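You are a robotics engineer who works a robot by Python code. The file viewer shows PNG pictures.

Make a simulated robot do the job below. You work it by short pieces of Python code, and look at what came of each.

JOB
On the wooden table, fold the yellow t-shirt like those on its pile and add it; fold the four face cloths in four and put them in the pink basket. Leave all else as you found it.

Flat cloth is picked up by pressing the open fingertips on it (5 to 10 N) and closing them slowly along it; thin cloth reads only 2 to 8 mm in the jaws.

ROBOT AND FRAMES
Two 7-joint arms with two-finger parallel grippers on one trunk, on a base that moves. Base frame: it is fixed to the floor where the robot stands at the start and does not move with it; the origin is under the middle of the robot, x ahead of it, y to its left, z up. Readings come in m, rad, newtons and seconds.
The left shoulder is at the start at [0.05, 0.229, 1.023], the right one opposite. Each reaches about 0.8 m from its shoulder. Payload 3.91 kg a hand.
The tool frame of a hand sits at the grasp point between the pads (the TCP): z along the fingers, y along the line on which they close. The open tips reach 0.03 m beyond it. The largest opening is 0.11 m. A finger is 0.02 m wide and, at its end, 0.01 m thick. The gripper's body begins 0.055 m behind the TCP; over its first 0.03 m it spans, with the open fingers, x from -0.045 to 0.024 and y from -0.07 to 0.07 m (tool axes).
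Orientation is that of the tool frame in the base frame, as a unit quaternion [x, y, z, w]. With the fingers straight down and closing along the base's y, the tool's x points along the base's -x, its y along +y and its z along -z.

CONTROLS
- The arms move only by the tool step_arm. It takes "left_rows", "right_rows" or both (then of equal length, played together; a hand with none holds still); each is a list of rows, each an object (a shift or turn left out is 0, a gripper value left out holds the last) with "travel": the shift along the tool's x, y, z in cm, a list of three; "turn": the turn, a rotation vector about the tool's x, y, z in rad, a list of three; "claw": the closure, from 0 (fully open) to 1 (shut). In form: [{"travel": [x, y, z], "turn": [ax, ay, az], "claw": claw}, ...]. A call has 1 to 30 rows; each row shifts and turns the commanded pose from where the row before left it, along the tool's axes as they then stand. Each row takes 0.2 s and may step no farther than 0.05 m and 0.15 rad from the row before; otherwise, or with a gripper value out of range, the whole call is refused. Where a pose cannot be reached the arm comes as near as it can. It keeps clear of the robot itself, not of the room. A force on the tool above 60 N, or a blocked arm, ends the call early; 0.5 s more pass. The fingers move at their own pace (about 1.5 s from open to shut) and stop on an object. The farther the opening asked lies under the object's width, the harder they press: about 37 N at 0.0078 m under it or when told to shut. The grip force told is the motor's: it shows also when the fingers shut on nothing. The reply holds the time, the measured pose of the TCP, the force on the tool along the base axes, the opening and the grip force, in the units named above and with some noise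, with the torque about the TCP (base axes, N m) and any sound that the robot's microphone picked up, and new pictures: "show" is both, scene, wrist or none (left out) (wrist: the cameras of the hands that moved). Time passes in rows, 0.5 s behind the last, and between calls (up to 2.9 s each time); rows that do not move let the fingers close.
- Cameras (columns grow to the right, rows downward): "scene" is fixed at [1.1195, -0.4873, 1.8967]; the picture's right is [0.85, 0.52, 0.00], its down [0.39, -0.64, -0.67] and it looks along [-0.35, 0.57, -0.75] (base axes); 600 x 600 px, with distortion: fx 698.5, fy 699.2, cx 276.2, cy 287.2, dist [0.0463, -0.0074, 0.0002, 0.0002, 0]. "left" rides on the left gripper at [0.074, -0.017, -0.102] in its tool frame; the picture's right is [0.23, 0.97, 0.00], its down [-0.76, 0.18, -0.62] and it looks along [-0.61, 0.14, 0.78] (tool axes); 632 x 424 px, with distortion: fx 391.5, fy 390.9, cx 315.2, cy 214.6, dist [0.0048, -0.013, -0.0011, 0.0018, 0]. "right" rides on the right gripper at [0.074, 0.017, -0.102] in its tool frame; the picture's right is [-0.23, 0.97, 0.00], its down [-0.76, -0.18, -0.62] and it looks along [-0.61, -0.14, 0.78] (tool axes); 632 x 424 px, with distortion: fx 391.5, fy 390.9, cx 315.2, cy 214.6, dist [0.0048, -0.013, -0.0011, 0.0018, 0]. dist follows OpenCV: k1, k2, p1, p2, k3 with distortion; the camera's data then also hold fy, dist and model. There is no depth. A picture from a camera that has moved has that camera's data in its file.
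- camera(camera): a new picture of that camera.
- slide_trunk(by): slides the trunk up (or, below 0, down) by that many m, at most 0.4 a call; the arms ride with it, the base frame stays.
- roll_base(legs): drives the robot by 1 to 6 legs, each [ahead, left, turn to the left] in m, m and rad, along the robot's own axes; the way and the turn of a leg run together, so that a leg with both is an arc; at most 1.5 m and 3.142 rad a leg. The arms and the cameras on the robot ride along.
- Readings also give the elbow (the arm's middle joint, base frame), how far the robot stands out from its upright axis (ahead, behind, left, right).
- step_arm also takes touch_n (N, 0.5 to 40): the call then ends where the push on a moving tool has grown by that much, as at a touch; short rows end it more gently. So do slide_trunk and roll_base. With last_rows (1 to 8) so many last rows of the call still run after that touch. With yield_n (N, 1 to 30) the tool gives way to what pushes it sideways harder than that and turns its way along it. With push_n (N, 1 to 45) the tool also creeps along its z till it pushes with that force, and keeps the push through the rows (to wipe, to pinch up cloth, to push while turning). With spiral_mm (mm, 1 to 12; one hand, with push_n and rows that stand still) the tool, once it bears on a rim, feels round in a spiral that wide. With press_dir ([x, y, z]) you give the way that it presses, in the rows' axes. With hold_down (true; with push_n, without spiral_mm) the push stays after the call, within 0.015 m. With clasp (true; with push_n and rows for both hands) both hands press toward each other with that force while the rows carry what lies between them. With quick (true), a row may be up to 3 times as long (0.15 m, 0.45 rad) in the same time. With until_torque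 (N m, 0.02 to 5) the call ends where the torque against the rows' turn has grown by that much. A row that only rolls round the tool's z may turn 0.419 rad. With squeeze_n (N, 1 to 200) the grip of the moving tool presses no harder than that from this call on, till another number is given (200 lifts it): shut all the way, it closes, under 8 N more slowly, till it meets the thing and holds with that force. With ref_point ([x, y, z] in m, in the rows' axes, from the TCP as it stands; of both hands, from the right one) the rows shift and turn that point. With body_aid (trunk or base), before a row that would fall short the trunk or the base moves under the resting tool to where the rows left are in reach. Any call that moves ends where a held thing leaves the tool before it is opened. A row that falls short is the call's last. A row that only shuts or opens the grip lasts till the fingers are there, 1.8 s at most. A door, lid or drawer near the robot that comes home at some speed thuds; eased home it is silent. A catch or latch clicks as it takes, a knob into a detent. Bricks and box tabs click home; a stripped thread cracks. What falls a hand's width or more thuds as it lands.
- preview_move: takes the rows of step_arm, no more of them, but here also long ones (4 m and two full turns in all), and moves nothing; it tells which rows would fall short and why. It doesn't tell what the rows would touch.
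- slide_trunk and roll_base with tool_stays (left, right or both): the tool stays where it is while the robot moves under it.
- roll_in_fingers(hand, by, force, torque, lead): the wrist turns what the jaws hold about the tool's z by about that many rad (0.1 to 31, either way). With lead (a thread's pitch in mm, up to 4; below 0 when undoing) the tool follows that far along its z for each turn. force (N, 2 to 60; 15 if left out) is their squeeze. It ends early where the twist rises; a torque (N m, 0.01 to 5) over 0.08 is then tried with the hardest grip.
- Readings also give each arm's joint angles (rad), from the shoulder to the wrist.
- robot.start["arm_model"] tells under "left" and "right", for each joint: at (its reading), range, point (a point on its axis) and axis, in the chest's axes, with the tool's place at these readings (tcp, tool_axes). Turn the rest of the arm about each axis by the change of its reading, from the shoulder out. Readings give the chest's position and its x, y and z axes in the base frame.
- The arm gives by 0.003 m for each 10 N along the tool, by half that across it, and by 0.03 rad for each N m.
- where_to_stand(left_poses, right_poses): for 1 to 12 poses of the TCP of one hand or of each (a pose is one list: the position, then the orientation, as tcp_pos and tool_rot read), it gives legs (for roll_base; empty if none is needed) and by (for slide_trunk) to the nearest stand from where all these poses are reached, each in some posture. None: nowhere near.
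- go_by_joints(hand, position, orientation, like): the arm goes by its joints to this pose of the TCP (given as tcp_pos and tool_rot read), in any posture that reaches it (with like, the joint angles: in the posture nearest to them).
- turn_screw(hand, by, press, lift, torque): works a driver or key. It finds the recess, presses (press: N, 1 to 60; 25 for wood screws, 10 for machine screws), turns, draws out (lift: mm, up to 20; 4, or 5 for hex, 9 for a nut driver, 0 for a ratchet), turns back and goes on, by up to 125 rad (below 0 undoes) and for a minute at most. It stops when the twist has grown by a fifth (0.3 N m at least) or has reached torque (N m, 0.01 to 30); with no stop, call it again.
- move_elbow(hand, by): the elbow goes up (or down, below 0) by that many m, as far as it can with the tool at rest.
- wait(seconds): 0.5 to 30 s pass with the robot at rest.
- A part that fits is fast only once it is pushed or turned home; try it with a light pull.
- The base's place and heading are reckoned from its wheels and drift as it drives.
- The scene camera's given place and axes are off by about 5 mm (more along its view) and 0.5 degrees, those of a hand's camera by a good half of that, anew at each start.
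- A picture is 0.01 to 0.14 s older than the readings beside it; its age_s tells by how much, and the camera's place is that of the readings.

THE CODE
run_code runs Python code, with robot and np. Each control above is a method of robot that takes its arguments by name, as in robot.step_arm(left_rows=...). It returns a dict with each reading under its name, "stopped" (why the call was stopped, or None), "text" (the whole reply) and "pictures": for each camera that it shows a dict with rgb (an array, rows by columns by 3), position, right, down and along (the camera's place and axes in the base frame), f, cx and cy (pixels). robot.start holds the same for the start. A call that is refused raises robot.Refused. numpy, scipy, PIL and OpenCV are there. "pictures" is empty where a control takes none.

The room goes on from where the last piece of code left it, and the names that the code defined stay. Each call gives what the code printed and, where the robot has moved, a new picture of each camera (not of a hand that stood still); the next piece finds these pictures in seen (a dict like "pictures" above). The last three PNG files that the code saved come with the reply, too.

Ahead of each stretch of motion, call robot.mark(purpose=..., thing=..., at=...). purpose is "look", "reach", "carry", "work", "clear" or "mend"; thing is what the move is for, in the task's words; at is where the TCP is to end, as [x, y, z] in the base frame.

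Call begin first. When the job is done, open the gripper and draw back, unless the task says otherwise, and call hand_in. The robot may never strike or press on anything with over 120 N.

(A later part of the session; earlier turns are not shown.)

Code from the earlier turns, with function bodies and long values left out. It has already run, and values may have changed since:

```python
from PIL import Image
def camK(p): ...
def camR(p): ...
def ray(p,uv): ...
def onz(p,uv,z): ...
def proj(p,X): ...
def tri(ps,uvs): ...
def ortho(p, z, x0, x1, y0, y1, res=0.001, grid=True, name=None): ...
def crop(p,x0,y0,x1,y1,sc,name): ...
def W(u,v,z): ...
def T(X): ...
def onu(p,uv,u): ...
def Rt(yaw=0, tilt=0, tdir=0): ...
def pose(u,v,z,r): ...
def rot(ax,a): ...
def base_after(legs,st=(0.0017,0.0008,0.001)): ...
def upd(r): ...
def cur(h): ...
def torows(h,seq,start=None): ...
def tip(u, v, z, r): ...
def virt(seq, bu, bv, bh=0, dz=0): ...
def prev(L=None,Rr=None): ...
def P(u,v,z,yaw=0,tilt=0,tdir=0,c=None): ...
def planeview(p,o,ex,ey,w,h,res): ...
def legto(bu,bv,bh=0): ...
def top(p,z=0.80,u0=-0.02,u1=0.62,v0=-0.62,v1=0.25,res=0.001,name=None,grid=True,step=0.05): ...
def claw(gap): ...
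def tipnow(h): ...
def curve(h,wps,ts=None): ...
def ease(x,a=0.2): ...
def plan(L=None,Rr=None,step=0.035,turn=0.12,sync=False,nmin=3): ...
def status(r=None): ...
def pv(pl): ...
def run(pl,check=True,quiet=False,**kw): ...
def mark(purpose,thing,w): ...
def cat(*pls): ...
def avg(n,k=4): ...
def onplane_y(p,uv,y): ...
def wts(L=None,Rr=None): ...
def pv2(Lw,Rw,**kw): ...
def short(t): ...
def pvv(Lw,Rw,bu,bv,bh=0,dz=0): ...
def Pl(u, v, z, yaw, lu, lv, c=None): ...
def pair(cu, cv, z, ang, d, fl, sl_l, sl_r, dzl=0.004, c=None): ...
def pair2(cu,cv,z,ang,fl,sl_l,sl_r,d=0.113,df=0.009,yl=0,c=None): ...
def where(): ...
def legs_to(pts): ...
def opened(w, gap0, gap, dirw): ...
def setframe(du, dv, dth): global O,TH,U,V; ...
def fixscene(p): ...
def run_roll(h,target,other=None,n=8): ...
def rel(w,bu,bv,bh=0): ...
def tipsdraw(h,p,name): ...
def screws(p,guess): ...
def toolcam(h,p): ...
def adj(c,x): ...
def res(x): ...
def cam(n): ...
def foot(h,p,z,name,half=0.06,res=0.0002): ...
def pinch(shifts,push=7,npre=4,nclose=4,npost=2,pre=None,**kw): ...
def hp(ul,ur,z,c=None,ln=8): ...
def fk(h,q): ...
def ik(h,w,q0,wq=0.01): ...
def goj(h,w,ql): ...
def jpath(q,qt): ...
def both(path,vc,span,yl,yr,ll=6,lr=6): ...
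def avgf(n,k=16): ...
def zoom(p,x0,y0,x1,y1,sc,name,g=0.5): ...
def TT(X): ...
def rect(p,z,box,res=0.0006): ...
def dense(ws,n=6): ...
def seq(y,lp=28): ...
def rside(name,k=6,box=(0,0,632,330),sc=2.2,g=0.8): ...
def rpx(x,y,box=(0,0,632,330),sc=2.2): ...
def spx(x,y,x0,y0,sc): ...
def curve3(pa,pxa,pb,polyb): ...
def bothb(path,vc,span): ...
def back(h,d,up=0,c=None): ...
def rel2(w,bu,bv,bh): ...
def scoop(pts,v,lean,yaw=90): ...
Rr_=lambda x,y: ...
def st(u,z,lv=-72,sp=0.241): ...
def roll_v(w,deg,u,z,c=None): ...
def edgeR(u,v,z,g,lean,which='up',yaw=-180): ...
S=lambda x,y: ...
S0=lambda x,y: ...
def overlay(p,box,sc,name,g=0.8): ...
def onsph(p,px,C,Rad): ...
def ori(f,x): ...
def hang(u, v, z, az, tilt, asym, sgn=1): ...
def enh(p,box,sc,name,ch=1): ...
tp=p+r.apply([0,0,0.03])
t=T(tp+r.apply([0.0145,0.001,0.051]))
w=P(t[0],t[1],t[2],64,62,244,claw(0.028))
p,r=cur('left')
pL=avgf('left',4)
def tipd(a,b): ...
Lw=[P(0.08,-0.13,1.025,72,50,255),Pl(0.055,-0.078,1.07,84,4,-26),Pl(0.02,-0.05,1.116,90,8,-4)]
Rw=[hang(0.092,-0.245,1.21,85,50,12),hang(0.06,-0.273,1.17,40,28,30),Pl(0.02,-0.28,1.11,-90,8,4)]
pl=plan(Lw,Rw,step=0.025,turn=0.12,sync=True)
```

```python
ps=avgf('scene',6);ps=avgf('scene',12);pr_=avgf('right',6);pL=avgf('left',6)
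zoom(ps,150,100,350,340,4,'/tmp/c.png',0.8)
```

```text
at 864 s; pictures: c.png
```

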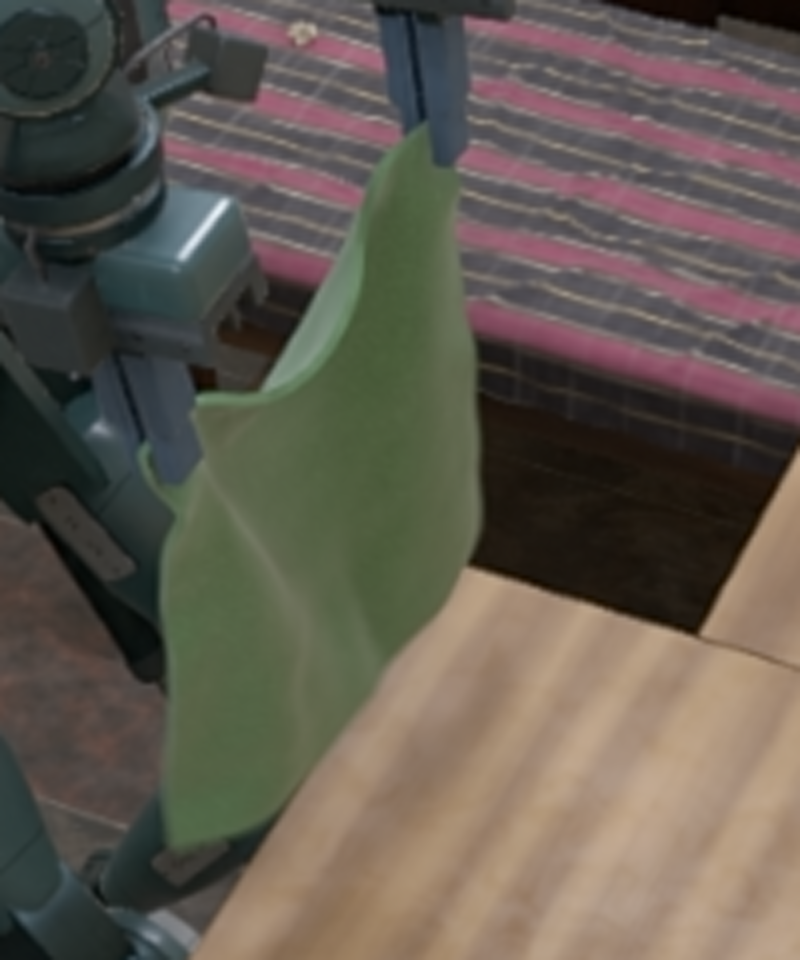

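```python
def both2(path,vl,span,yl=90,yr=-90,ll=3,lr=3,dz=0.006):
    return [Pl(u,vl,z+dz,yl,ln,-ll) for u,z,ln in path],[Pl(u,vl-span,z,yr,ln,lr) for u,z,ln in path]
La,Ra=both2([(-0.025,1.065,10),(-0.035,0.99,8),(0.03,0.945,6),(0.15,0.92,6),(0.255,0.915,8)],-0.048,0.240)
pl=plan(La,Ra,step=0.028,sync=True);print(len(pl['left']),pv(pl))
mark('work','green face cloth',La[-1])
run(pl)
ps=avgf('scene',12);pr_=avgf('right',6);pL=avgf('left',6)
zoom(ps,190,180,410,400,4.2,'/tmp/c.png',0.8)
```

```text
24 every row is in reach
left tip [ 0.2555 -0.0477  0.9216] F [-0.4, -0.5, -0.1] gap 0.0027 grip 37.2 q [1.87, -0.1, -2.01, 0.82, -1.11, 1.32, -0.68] elb [0.02 0.18 1.17]
right tip [ 0.2541 -0.2894  0.9133] F [0.0, -0.7, 0.3] gap 0.0027 grip 36.6 q [1.93, 0.63, -2.09, 1.16, -1.18, 1.27, -1.2] elb [-0.06 -0.39  1.17]
t 870.1 stopped: None
  > left joints allow a turn about the tool's z of: [2.269, -3.84]
  > right joints allow a turn about the tool's z of: [4.363, -1.745]
  > stops so far: 1
at 870 s; pictures: scene, right, left, c.png
```

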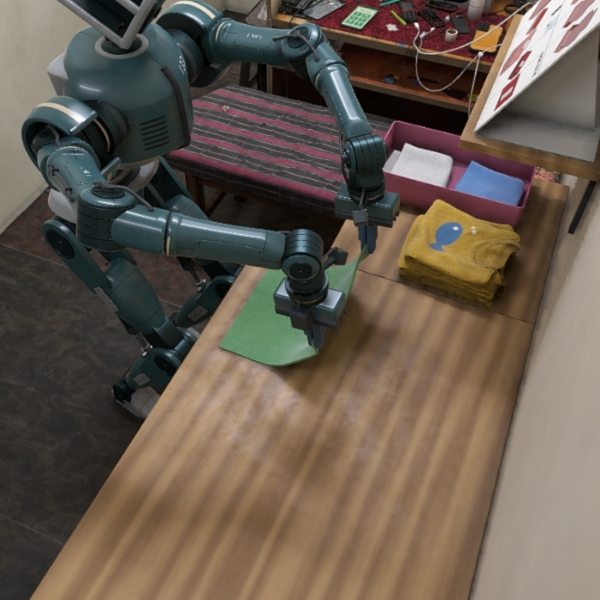

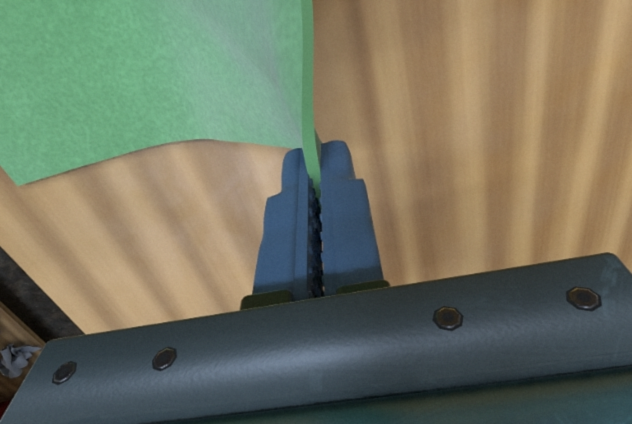

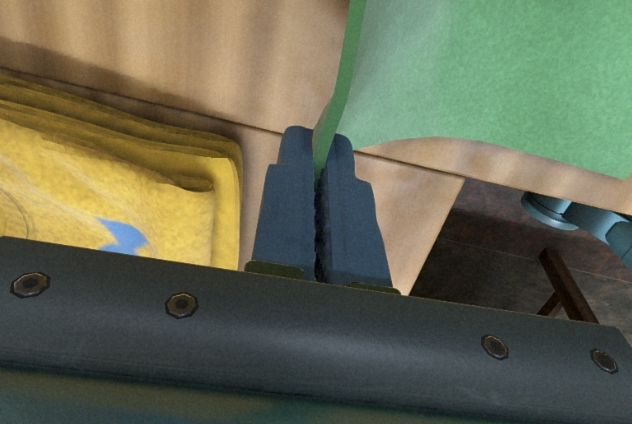

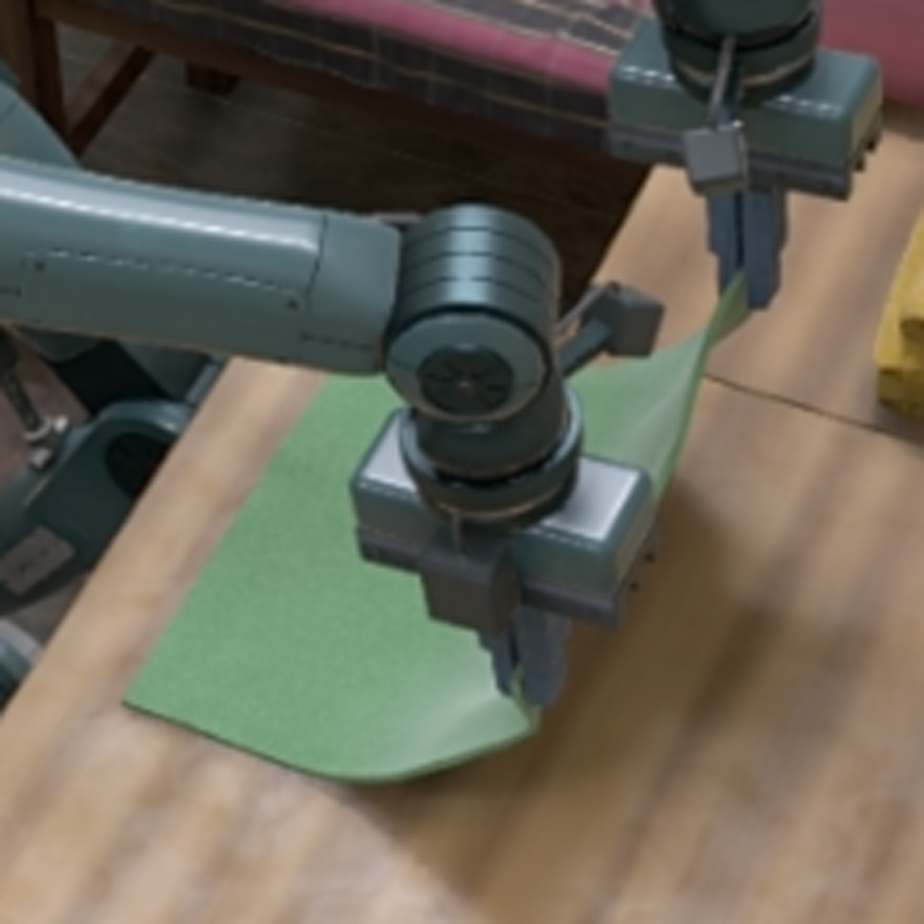

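```python
print('scene',TT(onz(ps,spx(124,703,190,180,4.2),0.804)[0]),TT(onz(ps,spx(325,380,190,180,4.2),0.804)[0]))
print('right',TT(onz(pr_,np.array([20.,186]),0.804)[0]),TT(onz(pr_,np.array([150.,147]),0.804)[0]))
print('left',TT(onz(pL,np.array([630.,180]),0.804)[0]),TT(onz(pL,np.array([520.,152]),0.804)[0]))
La,Ra=both2([(0.225,0.908,8),(0.165,0.872,14),(0.11,0.842,22)],-0.048,0.240)
pl=plan(La,Ra,step=0.02,sync=True);print(len(pl['left']),pv(pl))
mark('work','green face cloth',La[-1])
run(pl)
ps=avgf('scene',12);pr_=avgf('right',8);pL=avgf('left',8)
zoom(ps,190,180,410,400,4.2,'/tmp/c.png',0.8)
```

```text
scene [ 0.048  -0.3077  0.804 ] [ 0.0496 -0.0831  0.804 ]
right [ 0.0571 -0.2966  0.804 ] [ 0.1486 -0.2964  0.804 ]
left [ 0.0479 -0.0316  0.804 ] [ 0.1247 -0.0301  0.804 ]
11 every row is in reach
left tip [ 0.1103 -0.0485  0.8478] F [-0.3, 0.2, 0.0] gap 0.0027 grip 36.4 q [2.14, -0.08, -2.25, 1.78, -1.52, 0.84, 0.28] elb [-0.01  0.19  1.24]
right tip [ 0.1096 -0.2877  0.843 ] F [0.2, -0.9, 0.7] gap 0.0027 grip 36.8 q [1.96, 1.18, -2.16, 2.09, -1.83, 1.01, -0.64] elb [-0.19 -0.49  1.13]
t 873.1 stopped: None
  > left joints allow a turn about the tool's z of: [3.142, -2.793]
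  > right joints allow a turn about the tool's z of: [3.665, -2.269]
  > stops so far: 1
at 873 s; pictures: scene, right, left, c.png
```

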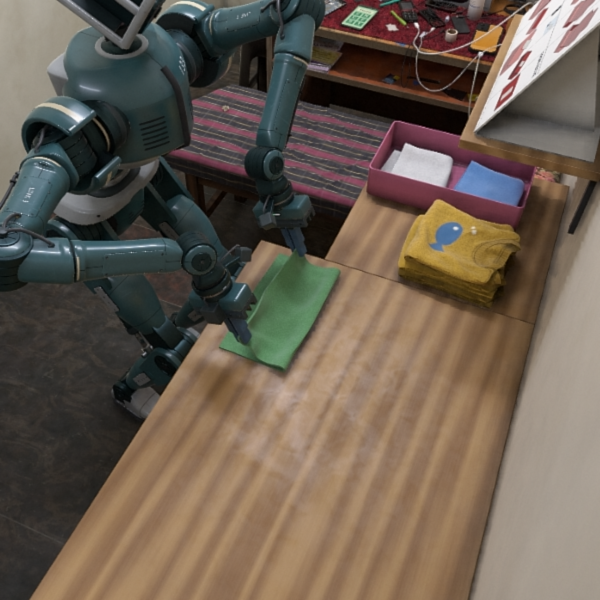

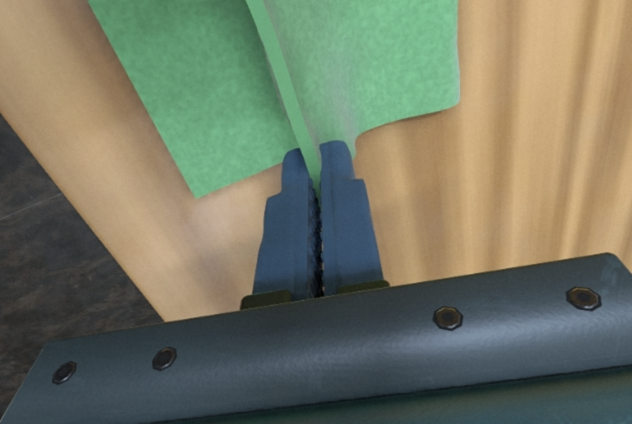

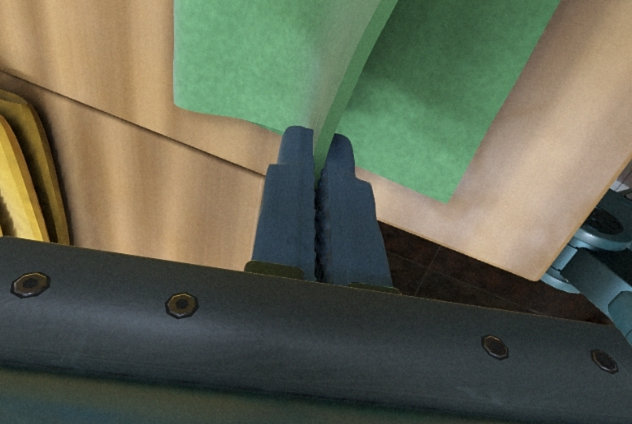

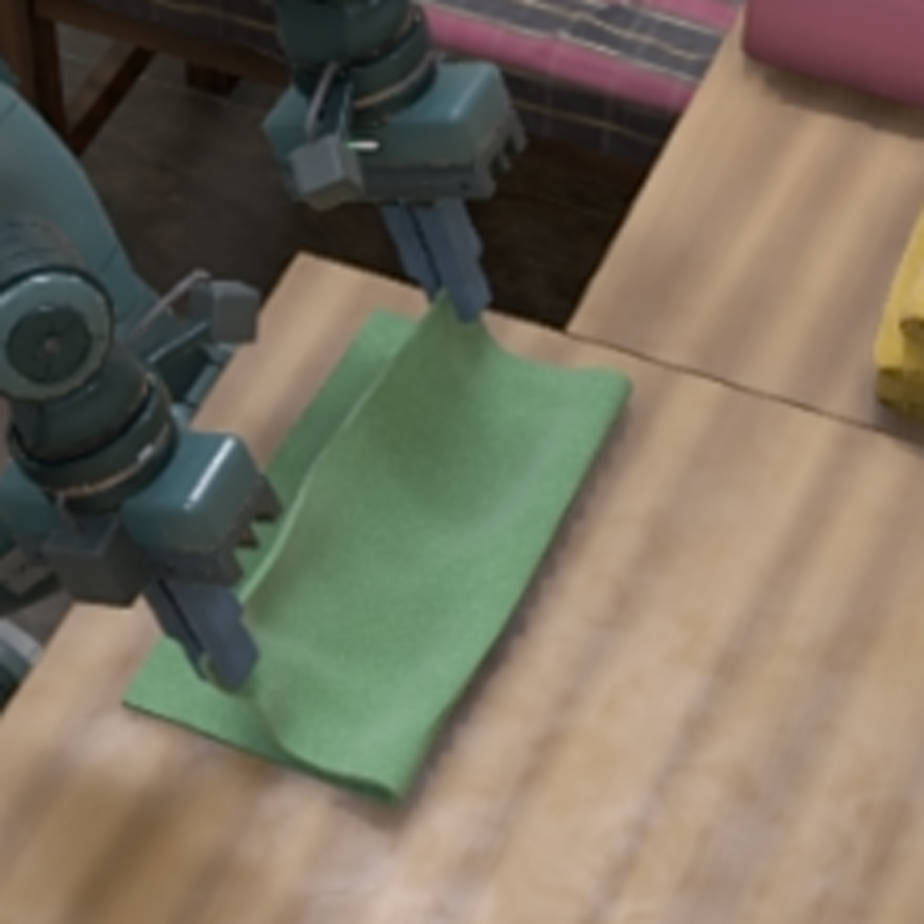

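```python
print('right',TT(onz(pr_,np.array([197.,198]),0.805)[0]),TT(onz(pr_,np.array([459.,104]),0.812)[0]),tipnow('right'))
print('left',TT(onz(pL,np.array([448.,204]),0.805)[0]),TT(onz(pL,np.array([175.,104]),0.812)[0]),tipnow('left'))
print('scene',[TT(onz(ps,spx(*a,190,180,4.2),z)[0]) for a,z in[((124,703),0.804),((375,310),0.805),((398,797),0.808),((632,380),0.812)]])
```

```text
right [ 0.0535 -0.2966  0.805 ] [ 0.1952 -0.301   0.812 ] [ 0.10961955 -0.2877231   0.84299924]
left [ 0.0513 -0.0288  0.805 ] [ 0.2001 -0.0265  0.812 ] [ 0.1103391  -0.0484569   0.84777369]
scene [array([ 0.048 , -0.3077,  0.804 ]), array([ 0.0534, -0.0279,  0.805 ]), array([ 0.1863, -0.3079,  0.808 ]), array([ 0.1952, -0.0276,  0.812 ])]
at 873 s; pictures: none, as the robot has not moved
```

```python
La=[Pl(0.085,-0.043,0.831,90,29,-3),Pl(0.070,-0.041,0.821,90,34,-3)]
Ra=[Pl(0.092,-0.2835,0.829,-90,29,3),Pl(0.080,-0.2825,0.821,-90,34,3)]
pl=plan(La,Ra,step=0.012,turn=0.1,sync=True)
for h in pl:
    p,r,_=pl[h][-1];pl[h]+=[(p+[0,0,0.001],r,claw(0.012)),(p+[0,0,0.002],r,claw(0.018)),(p+[0,0,0.002],r,claw(0.018))]
    pl[h]+=[(p-r.apply([0,0,d])+np.array([0,0,0.002+d*0.1]),r,claw(0.018)) for d in(0.008,0.02,0.036,0.048)]
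print(len(pl['left']),pv(pl))
mark('work','green face cloth',La[-1])
run(pl)
pr_=avgf('right',8);ps=avgf('scene',12);pL=avgf('left',8)
zoom(ps,190,180,410,400,4.2,'/tmp/c.png',0.8)
```

```text
13 every row is in reach
left tip [ 0.0427 -0.039   0.8683] F [-0.2, 0.0, 0.3] gap 0.0182 grip 0.1 q [2.15, -0.09, -2.09, 2.1, -1.87, 1.13, 0.75] elb [-0.01  0.19  1.25]
right tip [ 0.0533 -0.2839  0.8681] F [-0.1, -1.1, 0.9] gap 0.0178 grip 0.0 q [1.9, 1.48, -2.07, 2.44, -2.17, 1.06, -0.5] elb [-0.27 -0.52  1.09]
t 876.1 stopped: None
  > left joints allow a turn about the tool's z of: [3.84, -2.793]
  > right joints allow a turn about the tool's z of: [3.491, -2.443]
  > stops so far: 1
at 876 s; pictures: scene, right, left, c.png
```

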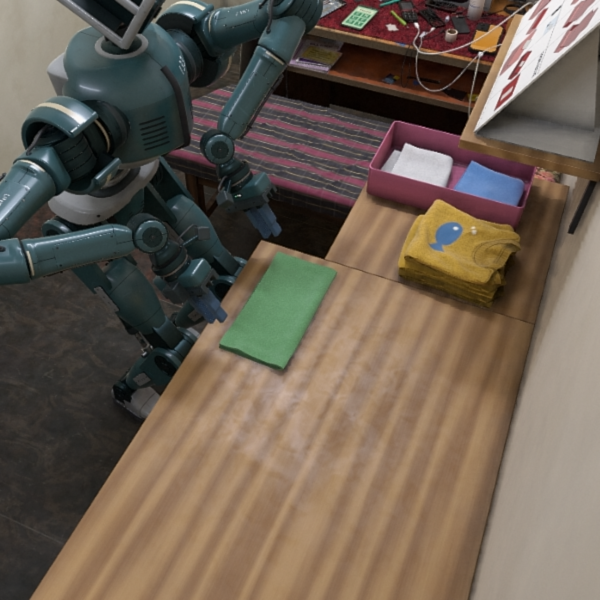

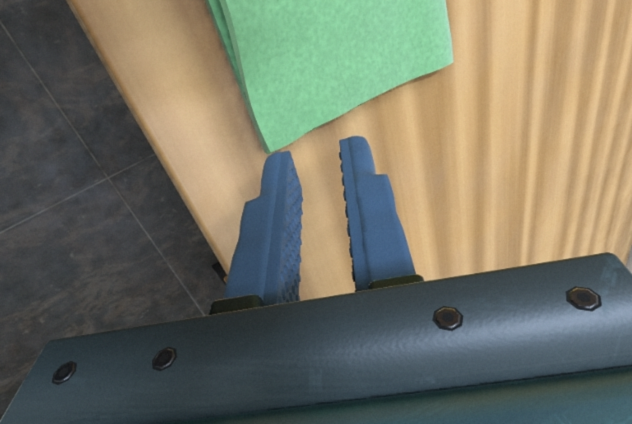

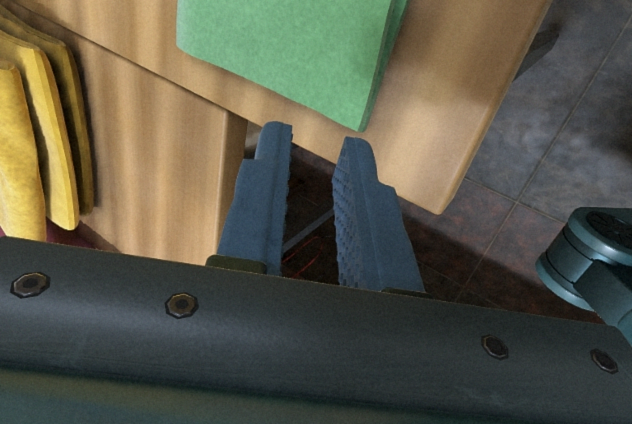

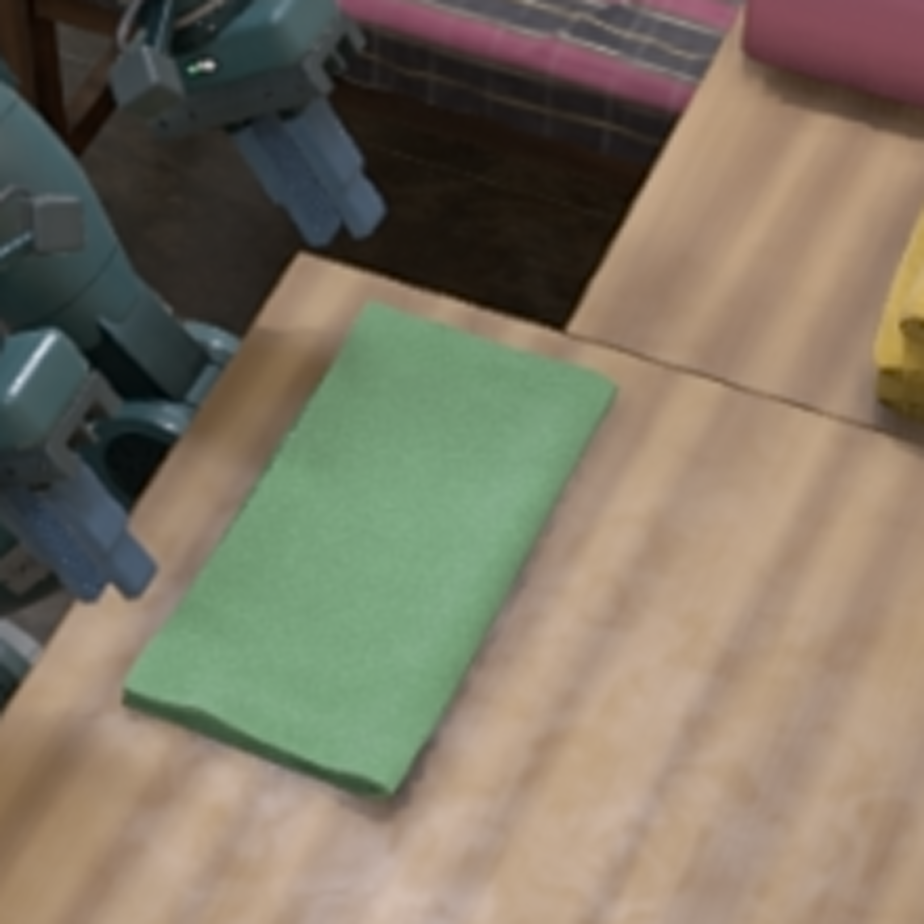

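```python
Lw=[Pl(0.07,-0.09,0.895,50,18,0,claw(0.04)),P(0.109,-0.158,0.875,0,0,0,claw(0.048))]
Rw=[Pl(0.09,-0.36,0.92,-90,18,0),Pl(0.16,-0.42,0.96,-90,4,0)]
pl=plan(Lw,Rw);print(len(pl['left']),pv(pl))
mark('reach','green face cloth',Lw[-1])
run(pl)
pL=avgf('left',8)
top(pL,z=0.811,u0=0.0,u1=0.24,v0=-0.34,v1=0.02,res=0.0004,name='/tmp/a.png',step=0.02)
```

```text
18 every row is in reach
left tip [ 0.1095 -0.158   0.8744] F [0.1, -0.3, -0.1] gap 0.0462 grip 0.0 q [1.76, -0.3, -1.83, 0.98, -1.24, 1.41, -1.86] elb [0.01 0.12 1.13]
right tip [ 0.1602 -0.4203  0.96  ] F [0.0, -0.5, 0.4] gap 0.0178 grip 0.0 q [2.01, 1.03, -1.93, 1.36, -1.38, 1.57, -1.33] elb [-0.15 -0.47  1.15]
t 880.3 stopped: None
  > left joints allow a turn about the tool's z of: [1.047, -3.84]
  > right joints allow a turn about the tool's z of: [4.363, -1.571]
  > stops so far: 1
at 880 s; pictures: scene, right, left, a.png
```

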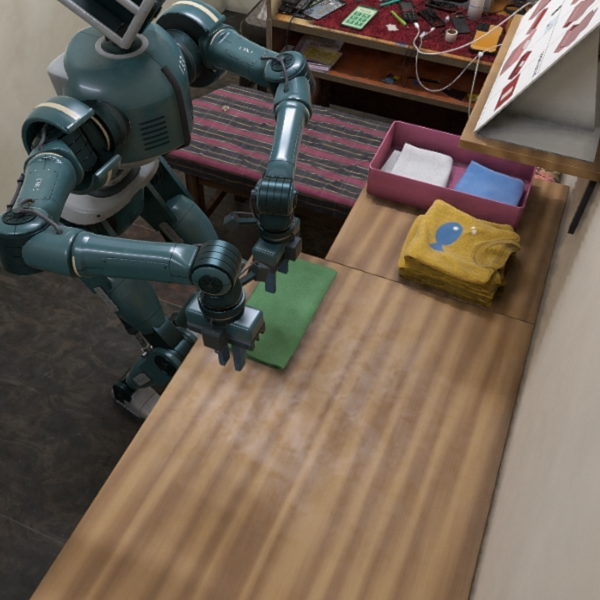

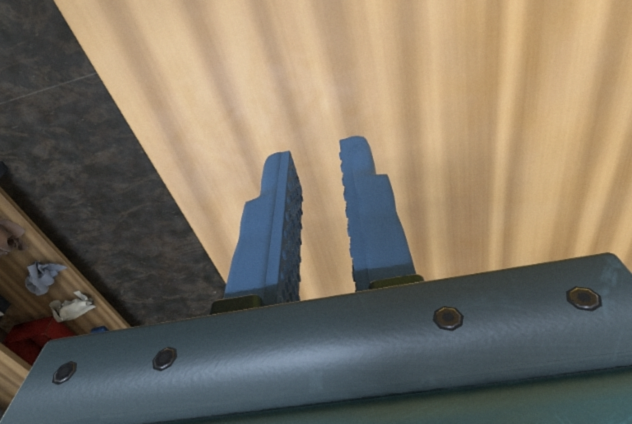

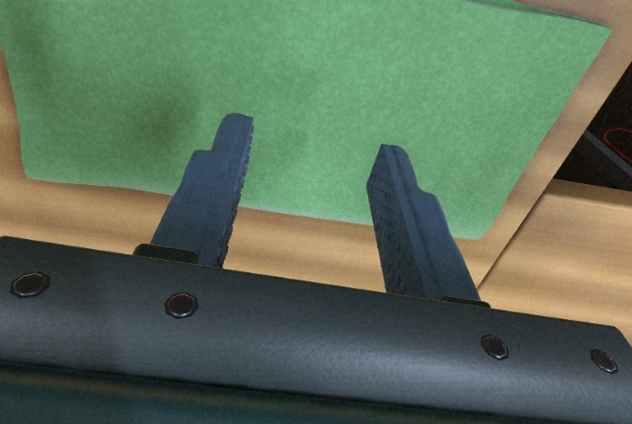

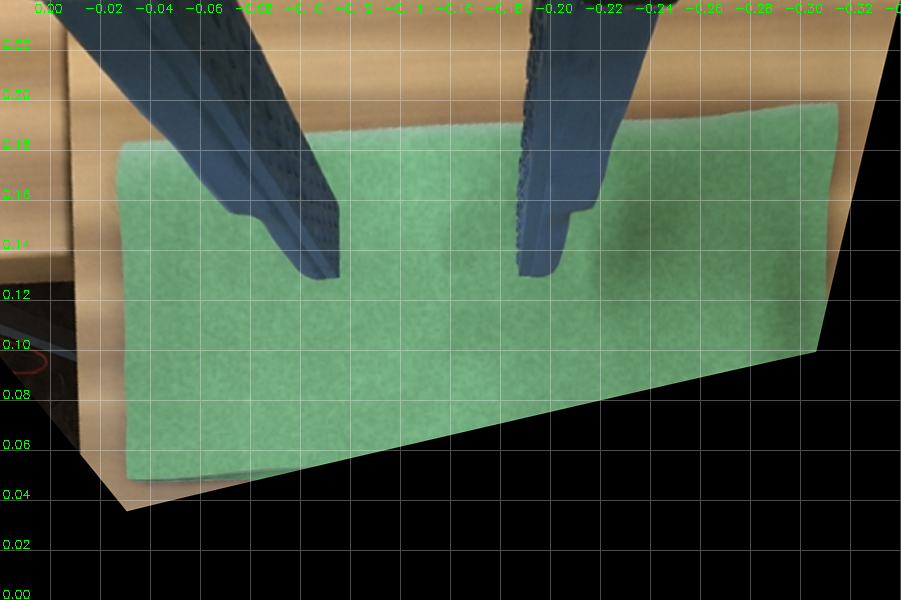

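```python
Lw=[P(0.108,-0.163,0.84,2,0,0,claw(0.05)),P(0.108,-0.164,0.819,2)]
mark('work','green face cloth',Lw[-1])
run(plan(Lw,None,step=0.02),quiet=True)
pinch({'left':(0,0)},push=8,npre=4,nclose=7,npost=3,squeeze_n=25)
```

```text
left tip [ 0.1088 -0.1643  0.8105] F [0.4, -0.6, 8.2] gap 0.0117 grip 20.5 q [1.64, -0.35, -1.91, 0.92, -1.3, 1.33, -1.82] elb [0.01 0.11 1.1 ]
right tip [ 0.1599 -0.4203  0.9604] F [0.1, -0.6, 0.4] gap 0.0178 grip 0.0 q [2.02, 1.03, -1.93, 1.36, -1.38, 1.57, -1.33] elb [-0.15 -0.47  1.16]
t 886.6 stopped: None
  > left joints allow a turn about the tool's z of: [1.047, -4.887]
  > stops so far: 1
at 887 s; pictures: scene, left
```

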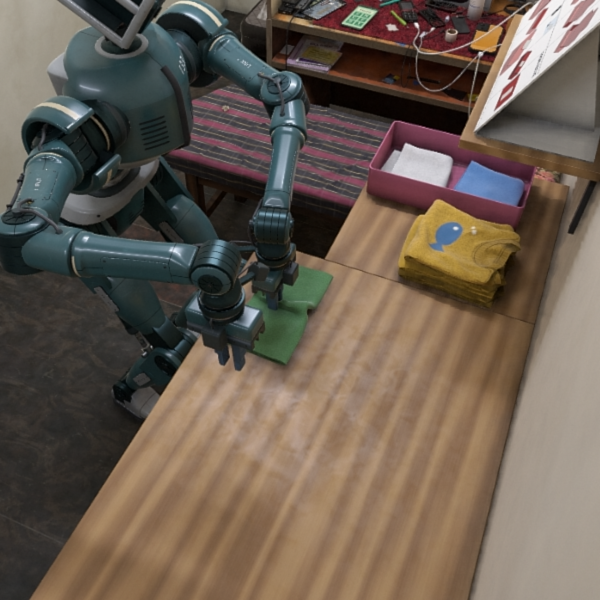

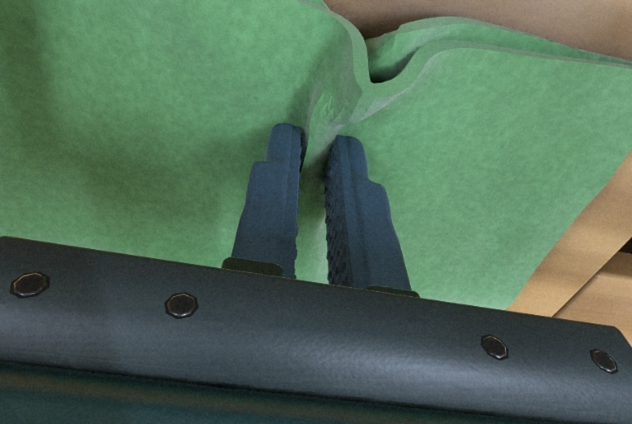

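```python
Lw=[P(0.108,-0.162,0.88,4),P(0.104,-0.135,0.965,20),P(0.092,0.0,0.975,62,3),P(0.088,0.105,0.945,90,6)]
pl=plan(Lw,None,step=0.028);print(len(pl['left']),pv(pl))
mark('work','green face cloth',Lw[-1])
run(pl)
```

```text
26 every row is in reach
left tip [0.0881 0.1053 0.9409] F [0.0, -0.3, -0.2] gap 0.0078 grip 20.1 q [2.16, 0.55, -2.0, 1.96, -1.24, 1.29, -0.25] elb [-0.03  0.38  1.23]
right tip [ 0.1602 -0.4205  0.9599] F [0.3, -0.6, 0.4] gap 0.0178 grip 0.0 q [2.02, 1.03, -1.93, 1.36, -1.38, 1.57, -1.33] elb [-0.15 -0.47  1.15]
t 892.3 stopped: None
  > left joints allow a turn about the tool's z of: [2.793, -3.491]
  > stops so far: 1
at 892 s; pictures: scene, left
```

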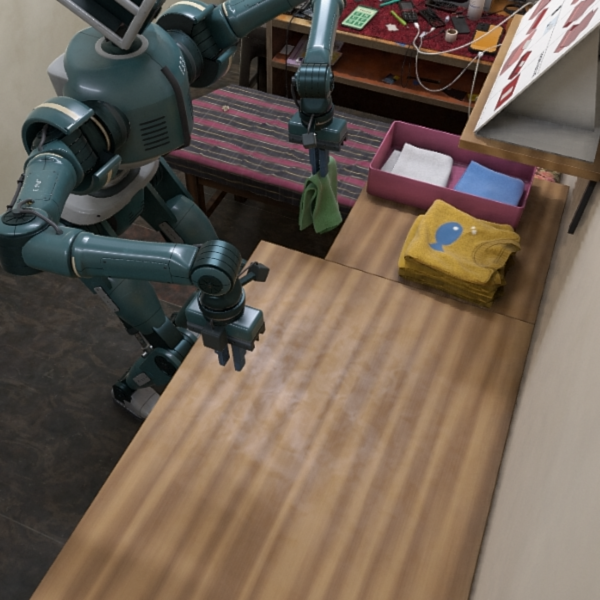

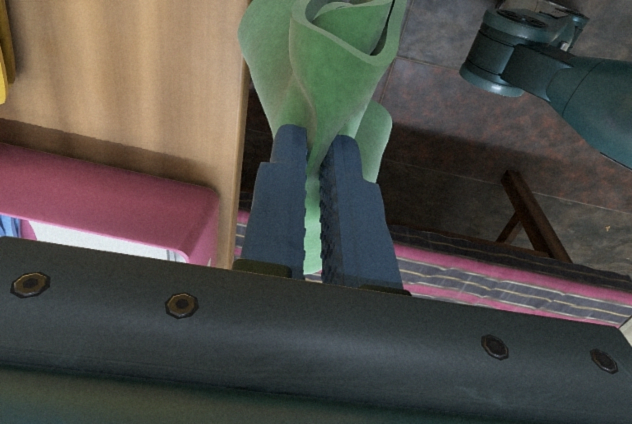

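```python
ps=avgf('scene',6);ps=avgf('scene',20);pL=avgf('left',8)
enh(ps,(275,130,365,255),8,'/tmp/c.png');zoom(pL,200,0,460,290,3.2,'/tmp/b.png',0.7)
```

```text
at 893 s; pictures: c.png, b.png
```

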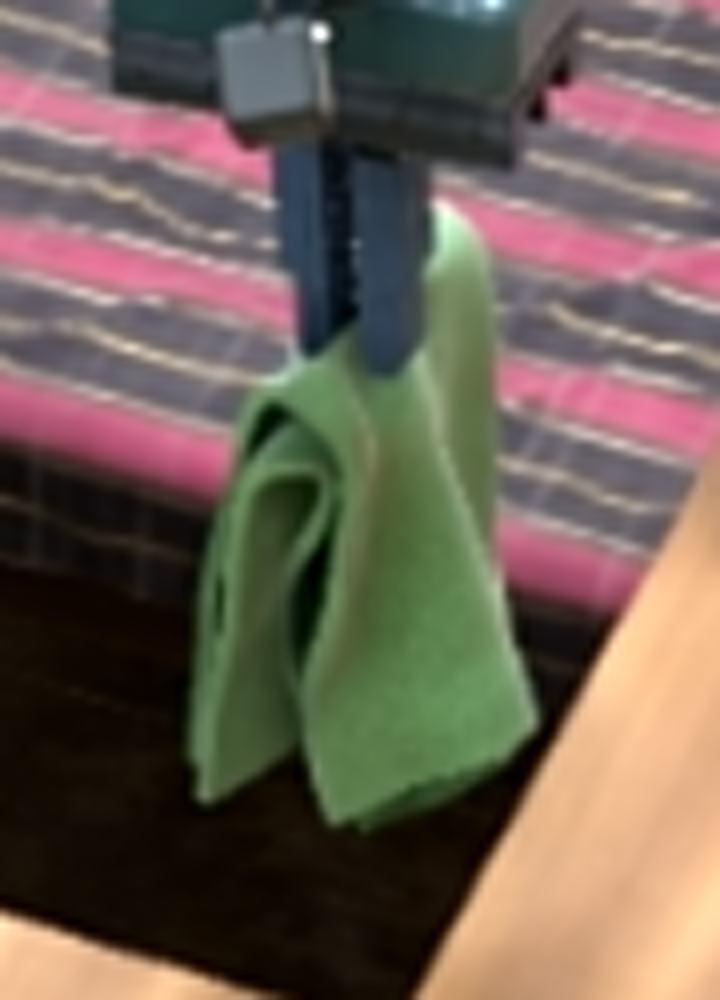

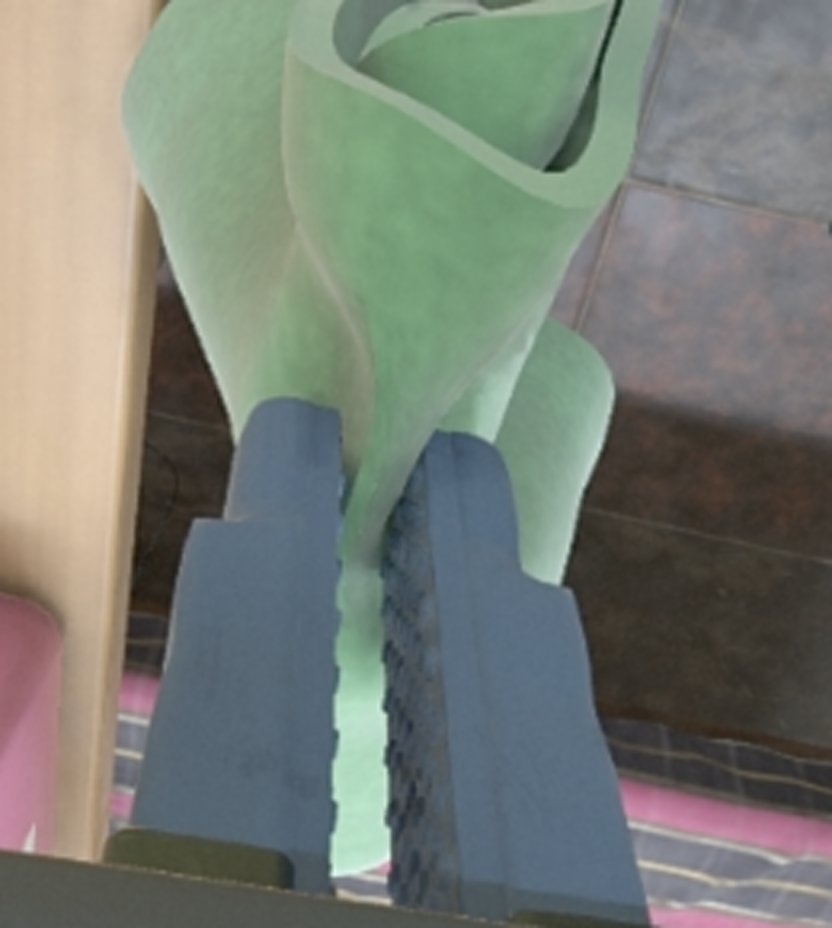

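```python
S=lambda x,y:spx(x,y,275,130,8);Lq=lambda x,y:spx(x,y,200,0,3.2)
X,e=tri([ps,pL],[S(538,725),Lq(125,100)]);print('bulge',TT(X),e)
X,e=tri([ps,pL],[S(455,205),Lq(345,875)]);print('crease top',TT(X),e)
tl=cur('left');C=tl[0]+tl[1].apply([0,0,0.03])
for k,a,Rd in [('c+u',(335,825),0.135),('c-u',(205,800),0.135)]:print(k,onsph(ps,S(*a),C,Rd)[1])
print('crease -u',onsph(pL,Lq(605,375),C,0.14)[1])
for X in [(0.10,0.15,0.81),(0.11,0.16,0.81),(0.12,0.16,0.81),(0.09,0.13,0.81)]:print(X,((proj(ps,W(*X))[0]-[275,130])*8).round(),((proj(pL,W(*X))[0]-[200,0])*3.2).round())
```

```text
bulge [0.1488 0.1025 0.8275] [array([-0.6,  0.3]), array([-2.4,  1.2])]
crease top [0.0725 0.2243 0.8952] [array([-1.1,  1.3]), array([-3.7,  4.7])]
c+u [0.1094 0.0526 0.8184]
c-u [0.0734 0.0448 0.8211]
crease -u [0.041  0.1351 0.8124]
(0.1, 0.15, 0.81) [423. 620.] [328. 364.]
(0.11, 0.16, 0.81) [468. 608.] [277. 393.]
(0.12, 0.16, 0.81) [500. 617.] [234. 382.]
(0.09, 0.13, 0.81) [366. 653.] [393. 290.]
at 893 s; pictures: none, as the robot has not moved
```

```python
Lw=[P(0.078,0.106,0.915,90,4),P(0.088,0.108,0.882,90,3),P(0.125,0.11,0.86,90,2),P(0.18,0.11,0.843,90,0),P(0.232,0.11,0.831,90,-3)]
mark('work','green face cloth',Lw[-1])
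run(plan(Lw,None,step=0.018))
ps=avgf('scene',20);pL=avgf('left',8)
enh(ps,(300,170,410,270),8,'/tmp/c.png')
```

```text
left tip [0.2325 0.1093 0.8312] F [-0.5, -0.2, 0.6] gap 0.0078 grip 21.3 q [1.76, 0.3, -2.04, 1.14, -1.19, 1.31, -0.78] elb [0.03 0.31 1.13]
right tip [ 0.1602 -0.4204  0.9601] F [0.4, -0.4, 0.5] gap 0.0178 grip 0.1 q [2.02, 1.03, -1.93, 1.36, -1.38, 1.57, -1.33] elb [-0.15 -0.47  1.15]
t 896.4 stopped: None
  > left joints allow a turn about the tool's z of: [2.269, -3.84]
  > stops so far: 1
at 897 s; pictures: scene, left, c.png
```

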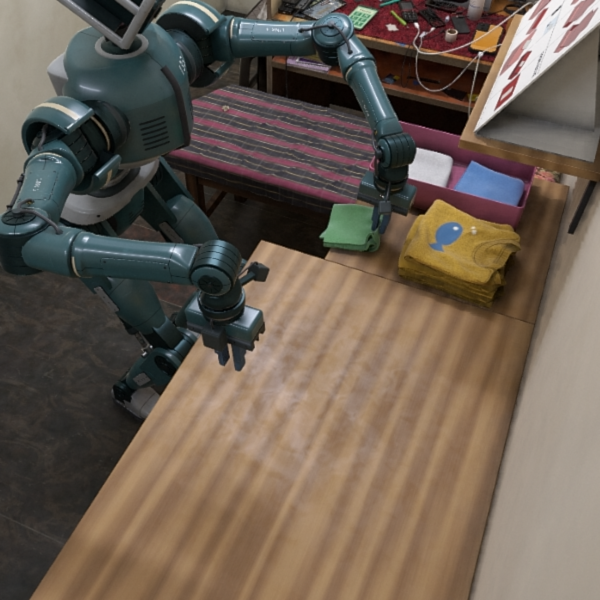

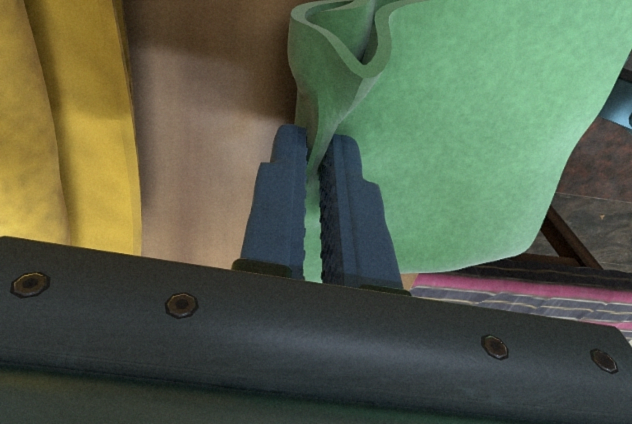

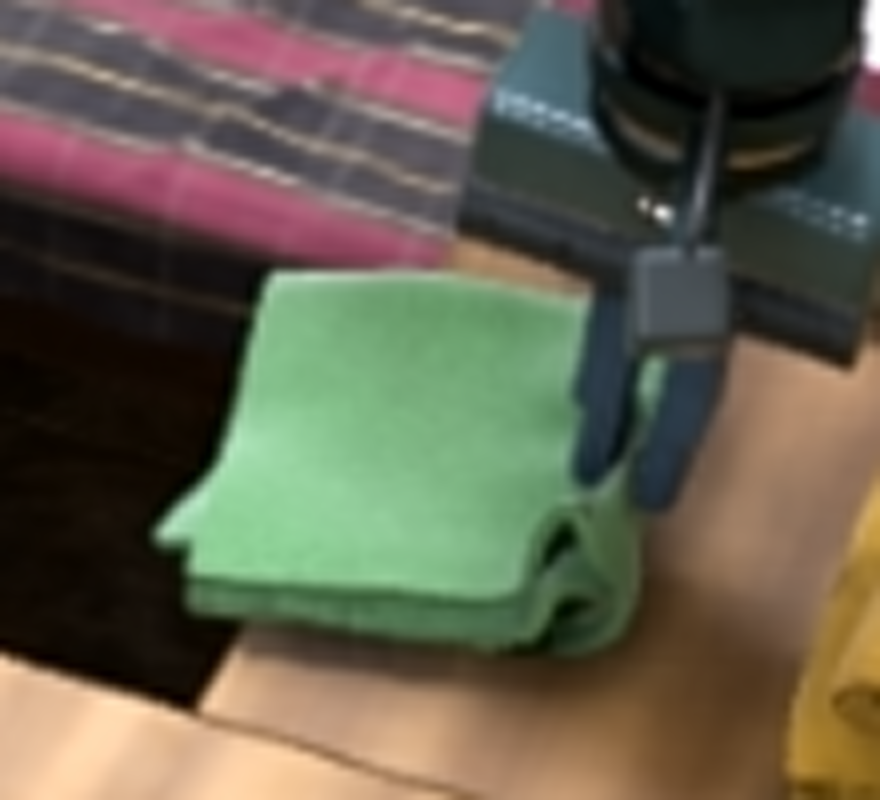

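```python
S=lambda x,y:spx(x,y,300,170,8)
for k,(a,z) in {'crTop':((270,272),0.82),'L1':((190,577),0.82),'L2':((187,606),0.812),'L3':((155,540),0.80),'L3b':((155,540),0.79),'foldopen':((600,645),0.808),'topfar':((585,295),0.83)}.items():
    print(k,TT(onz(ps,S(*a),z)[0]))
X,e=tri([ps,pL],[S(270,272),np.array([542.,252])]);print('crTop',TT(X),e)
zoom(pL,250,0,632,300,2.7,'/tmp/b.png',0.8)
```

```text
crTop [0.1102 0.1568 0.82  ]
L1 [0.1341 0.0306 0.82  ]
L2 [0.1349 0.0274 0.812 ]
L3 [0.1134 0.0599 0.8   ]
L3b [0.1101 0.0697 0.79  ]
foldopen [0.2426 0.0624 0.808 ]
topfar [0.1992 0.1725 0.83  ]
crTop [0.1164 0.137  0.8377] [array([0. , 0.2]), array([0.2, 0.9])]
at 897 s; pictures: b.png
```

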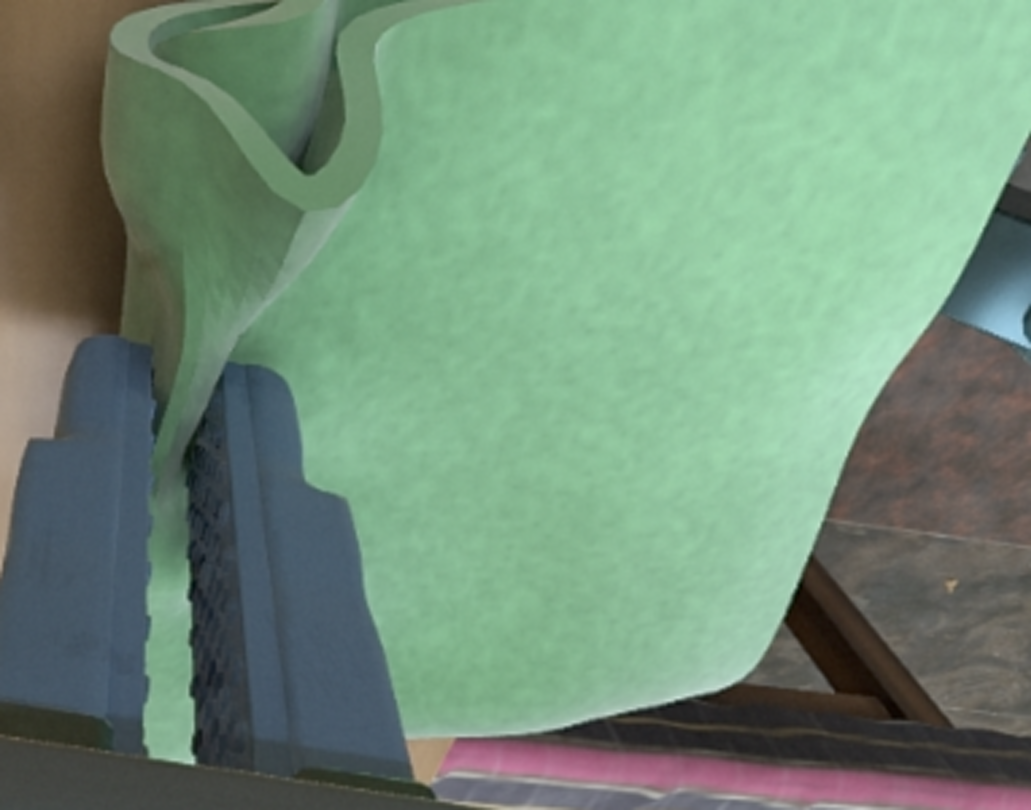

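```python
def camof(h,w):
    s=1 if h=='right' else -1;p,r=w[0],w[1]
    return dict(pr_ if h=='right' else pL,position=p+r.apply([0.074,0.017*s,-0.102]),right=r.apply([-0.23*s,0.97,0]),down=r.apply([-0.76,-0.18*s,-0.62]),along=r.apply([-0.61,-0.14*s,0.78]))
for w in [P(0.06,-0.02,0.86,20,35,45),P(0.05,-0.03,0.86,10,40,55),P(0.07,-0.03,0.85,0,45,60),P(0.05,-0.03,0.85,-20,50,75),P(0.04,-0.04,0.86,-40,55,80)]:
    w=(w[0],w[1],claw(0.10));c=camof('right',w)
    print(TT(c['position']),[proj(c,W(*X))[0].round().tolist() for X in[(0.115,0.17,0.81),(0.125,0.04,0.81)]],short(pv(plan(None,[Pl(0.11,-0.22,0.93,-45,10,20),w]))))
```

```text
[-0.0612 -0.0752  0.9338] [[520.0, 93.0], [355.0, 133.0]] every row is in reach
[-0.0691 -0.0879  0.9352] [[500.0, 55.0], [357.0, 133.0]] every row is in reach
[-0.0474 -0.0882  0.9276] [[498.0, -3.0], [364.0, 112.0]] every row is in reach
[-0.0421 -0.0945  0.9528] [[458.0, -1.0], [380.0, 143.0]] every row is in reach
[-0.0284 -0.1076  0.9781] [[433.0, -20.0], [402.0, 132.0]] every row is in reach
at 897 s; pictures: scene
```

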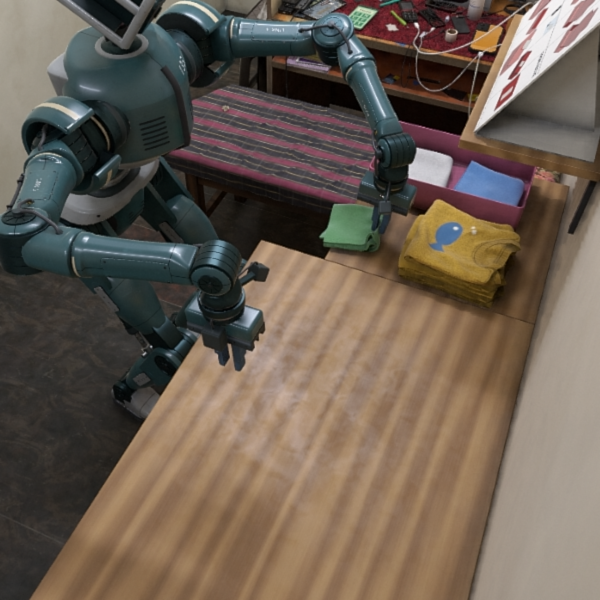

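```python
Rw=[Pl(0.11,-0.22,0.93,-45,10,20),P(0.058,-0.03,0.855,15,40,48)]
mark('look','green face cloth',Rw[-1])
run(plan(None,Rw,step=0.04,turn=0.14))
pr_=avgf('right',12);zoom(pr_,300,0,600,220,3.4,'/tmp/a.png',0.7)
Image.open('/tmp/a.png').rotate(180).save('/tmp/a.png')
```

```text
left tip [0.2324 0.1094 0.8314] F [-0.6, -0.4, 0.5] gap 0.0078 grip 21.2 q [1.76, 0.3, -2.04, 1.15, -1.19, 1.31, -0.78] elb [0.03 0.31 1.13]
right tip [ 0.0593 -0.0287  0.8567] F [-0.1, -0.8, 1.2] gap 0.0178 grip 0.1 q [1.68, 0.76, -1.92, 2.32, -2.27, 0.82, -1.6] elb [-0.07 -0.42  1.1 ]
t 900.6 stopped: None
  > right joints allow a turn about the tool's z of: [5.76, -2.269]
  > stops so far: 1
at 901 s; pictures: scene, right, a.png
```

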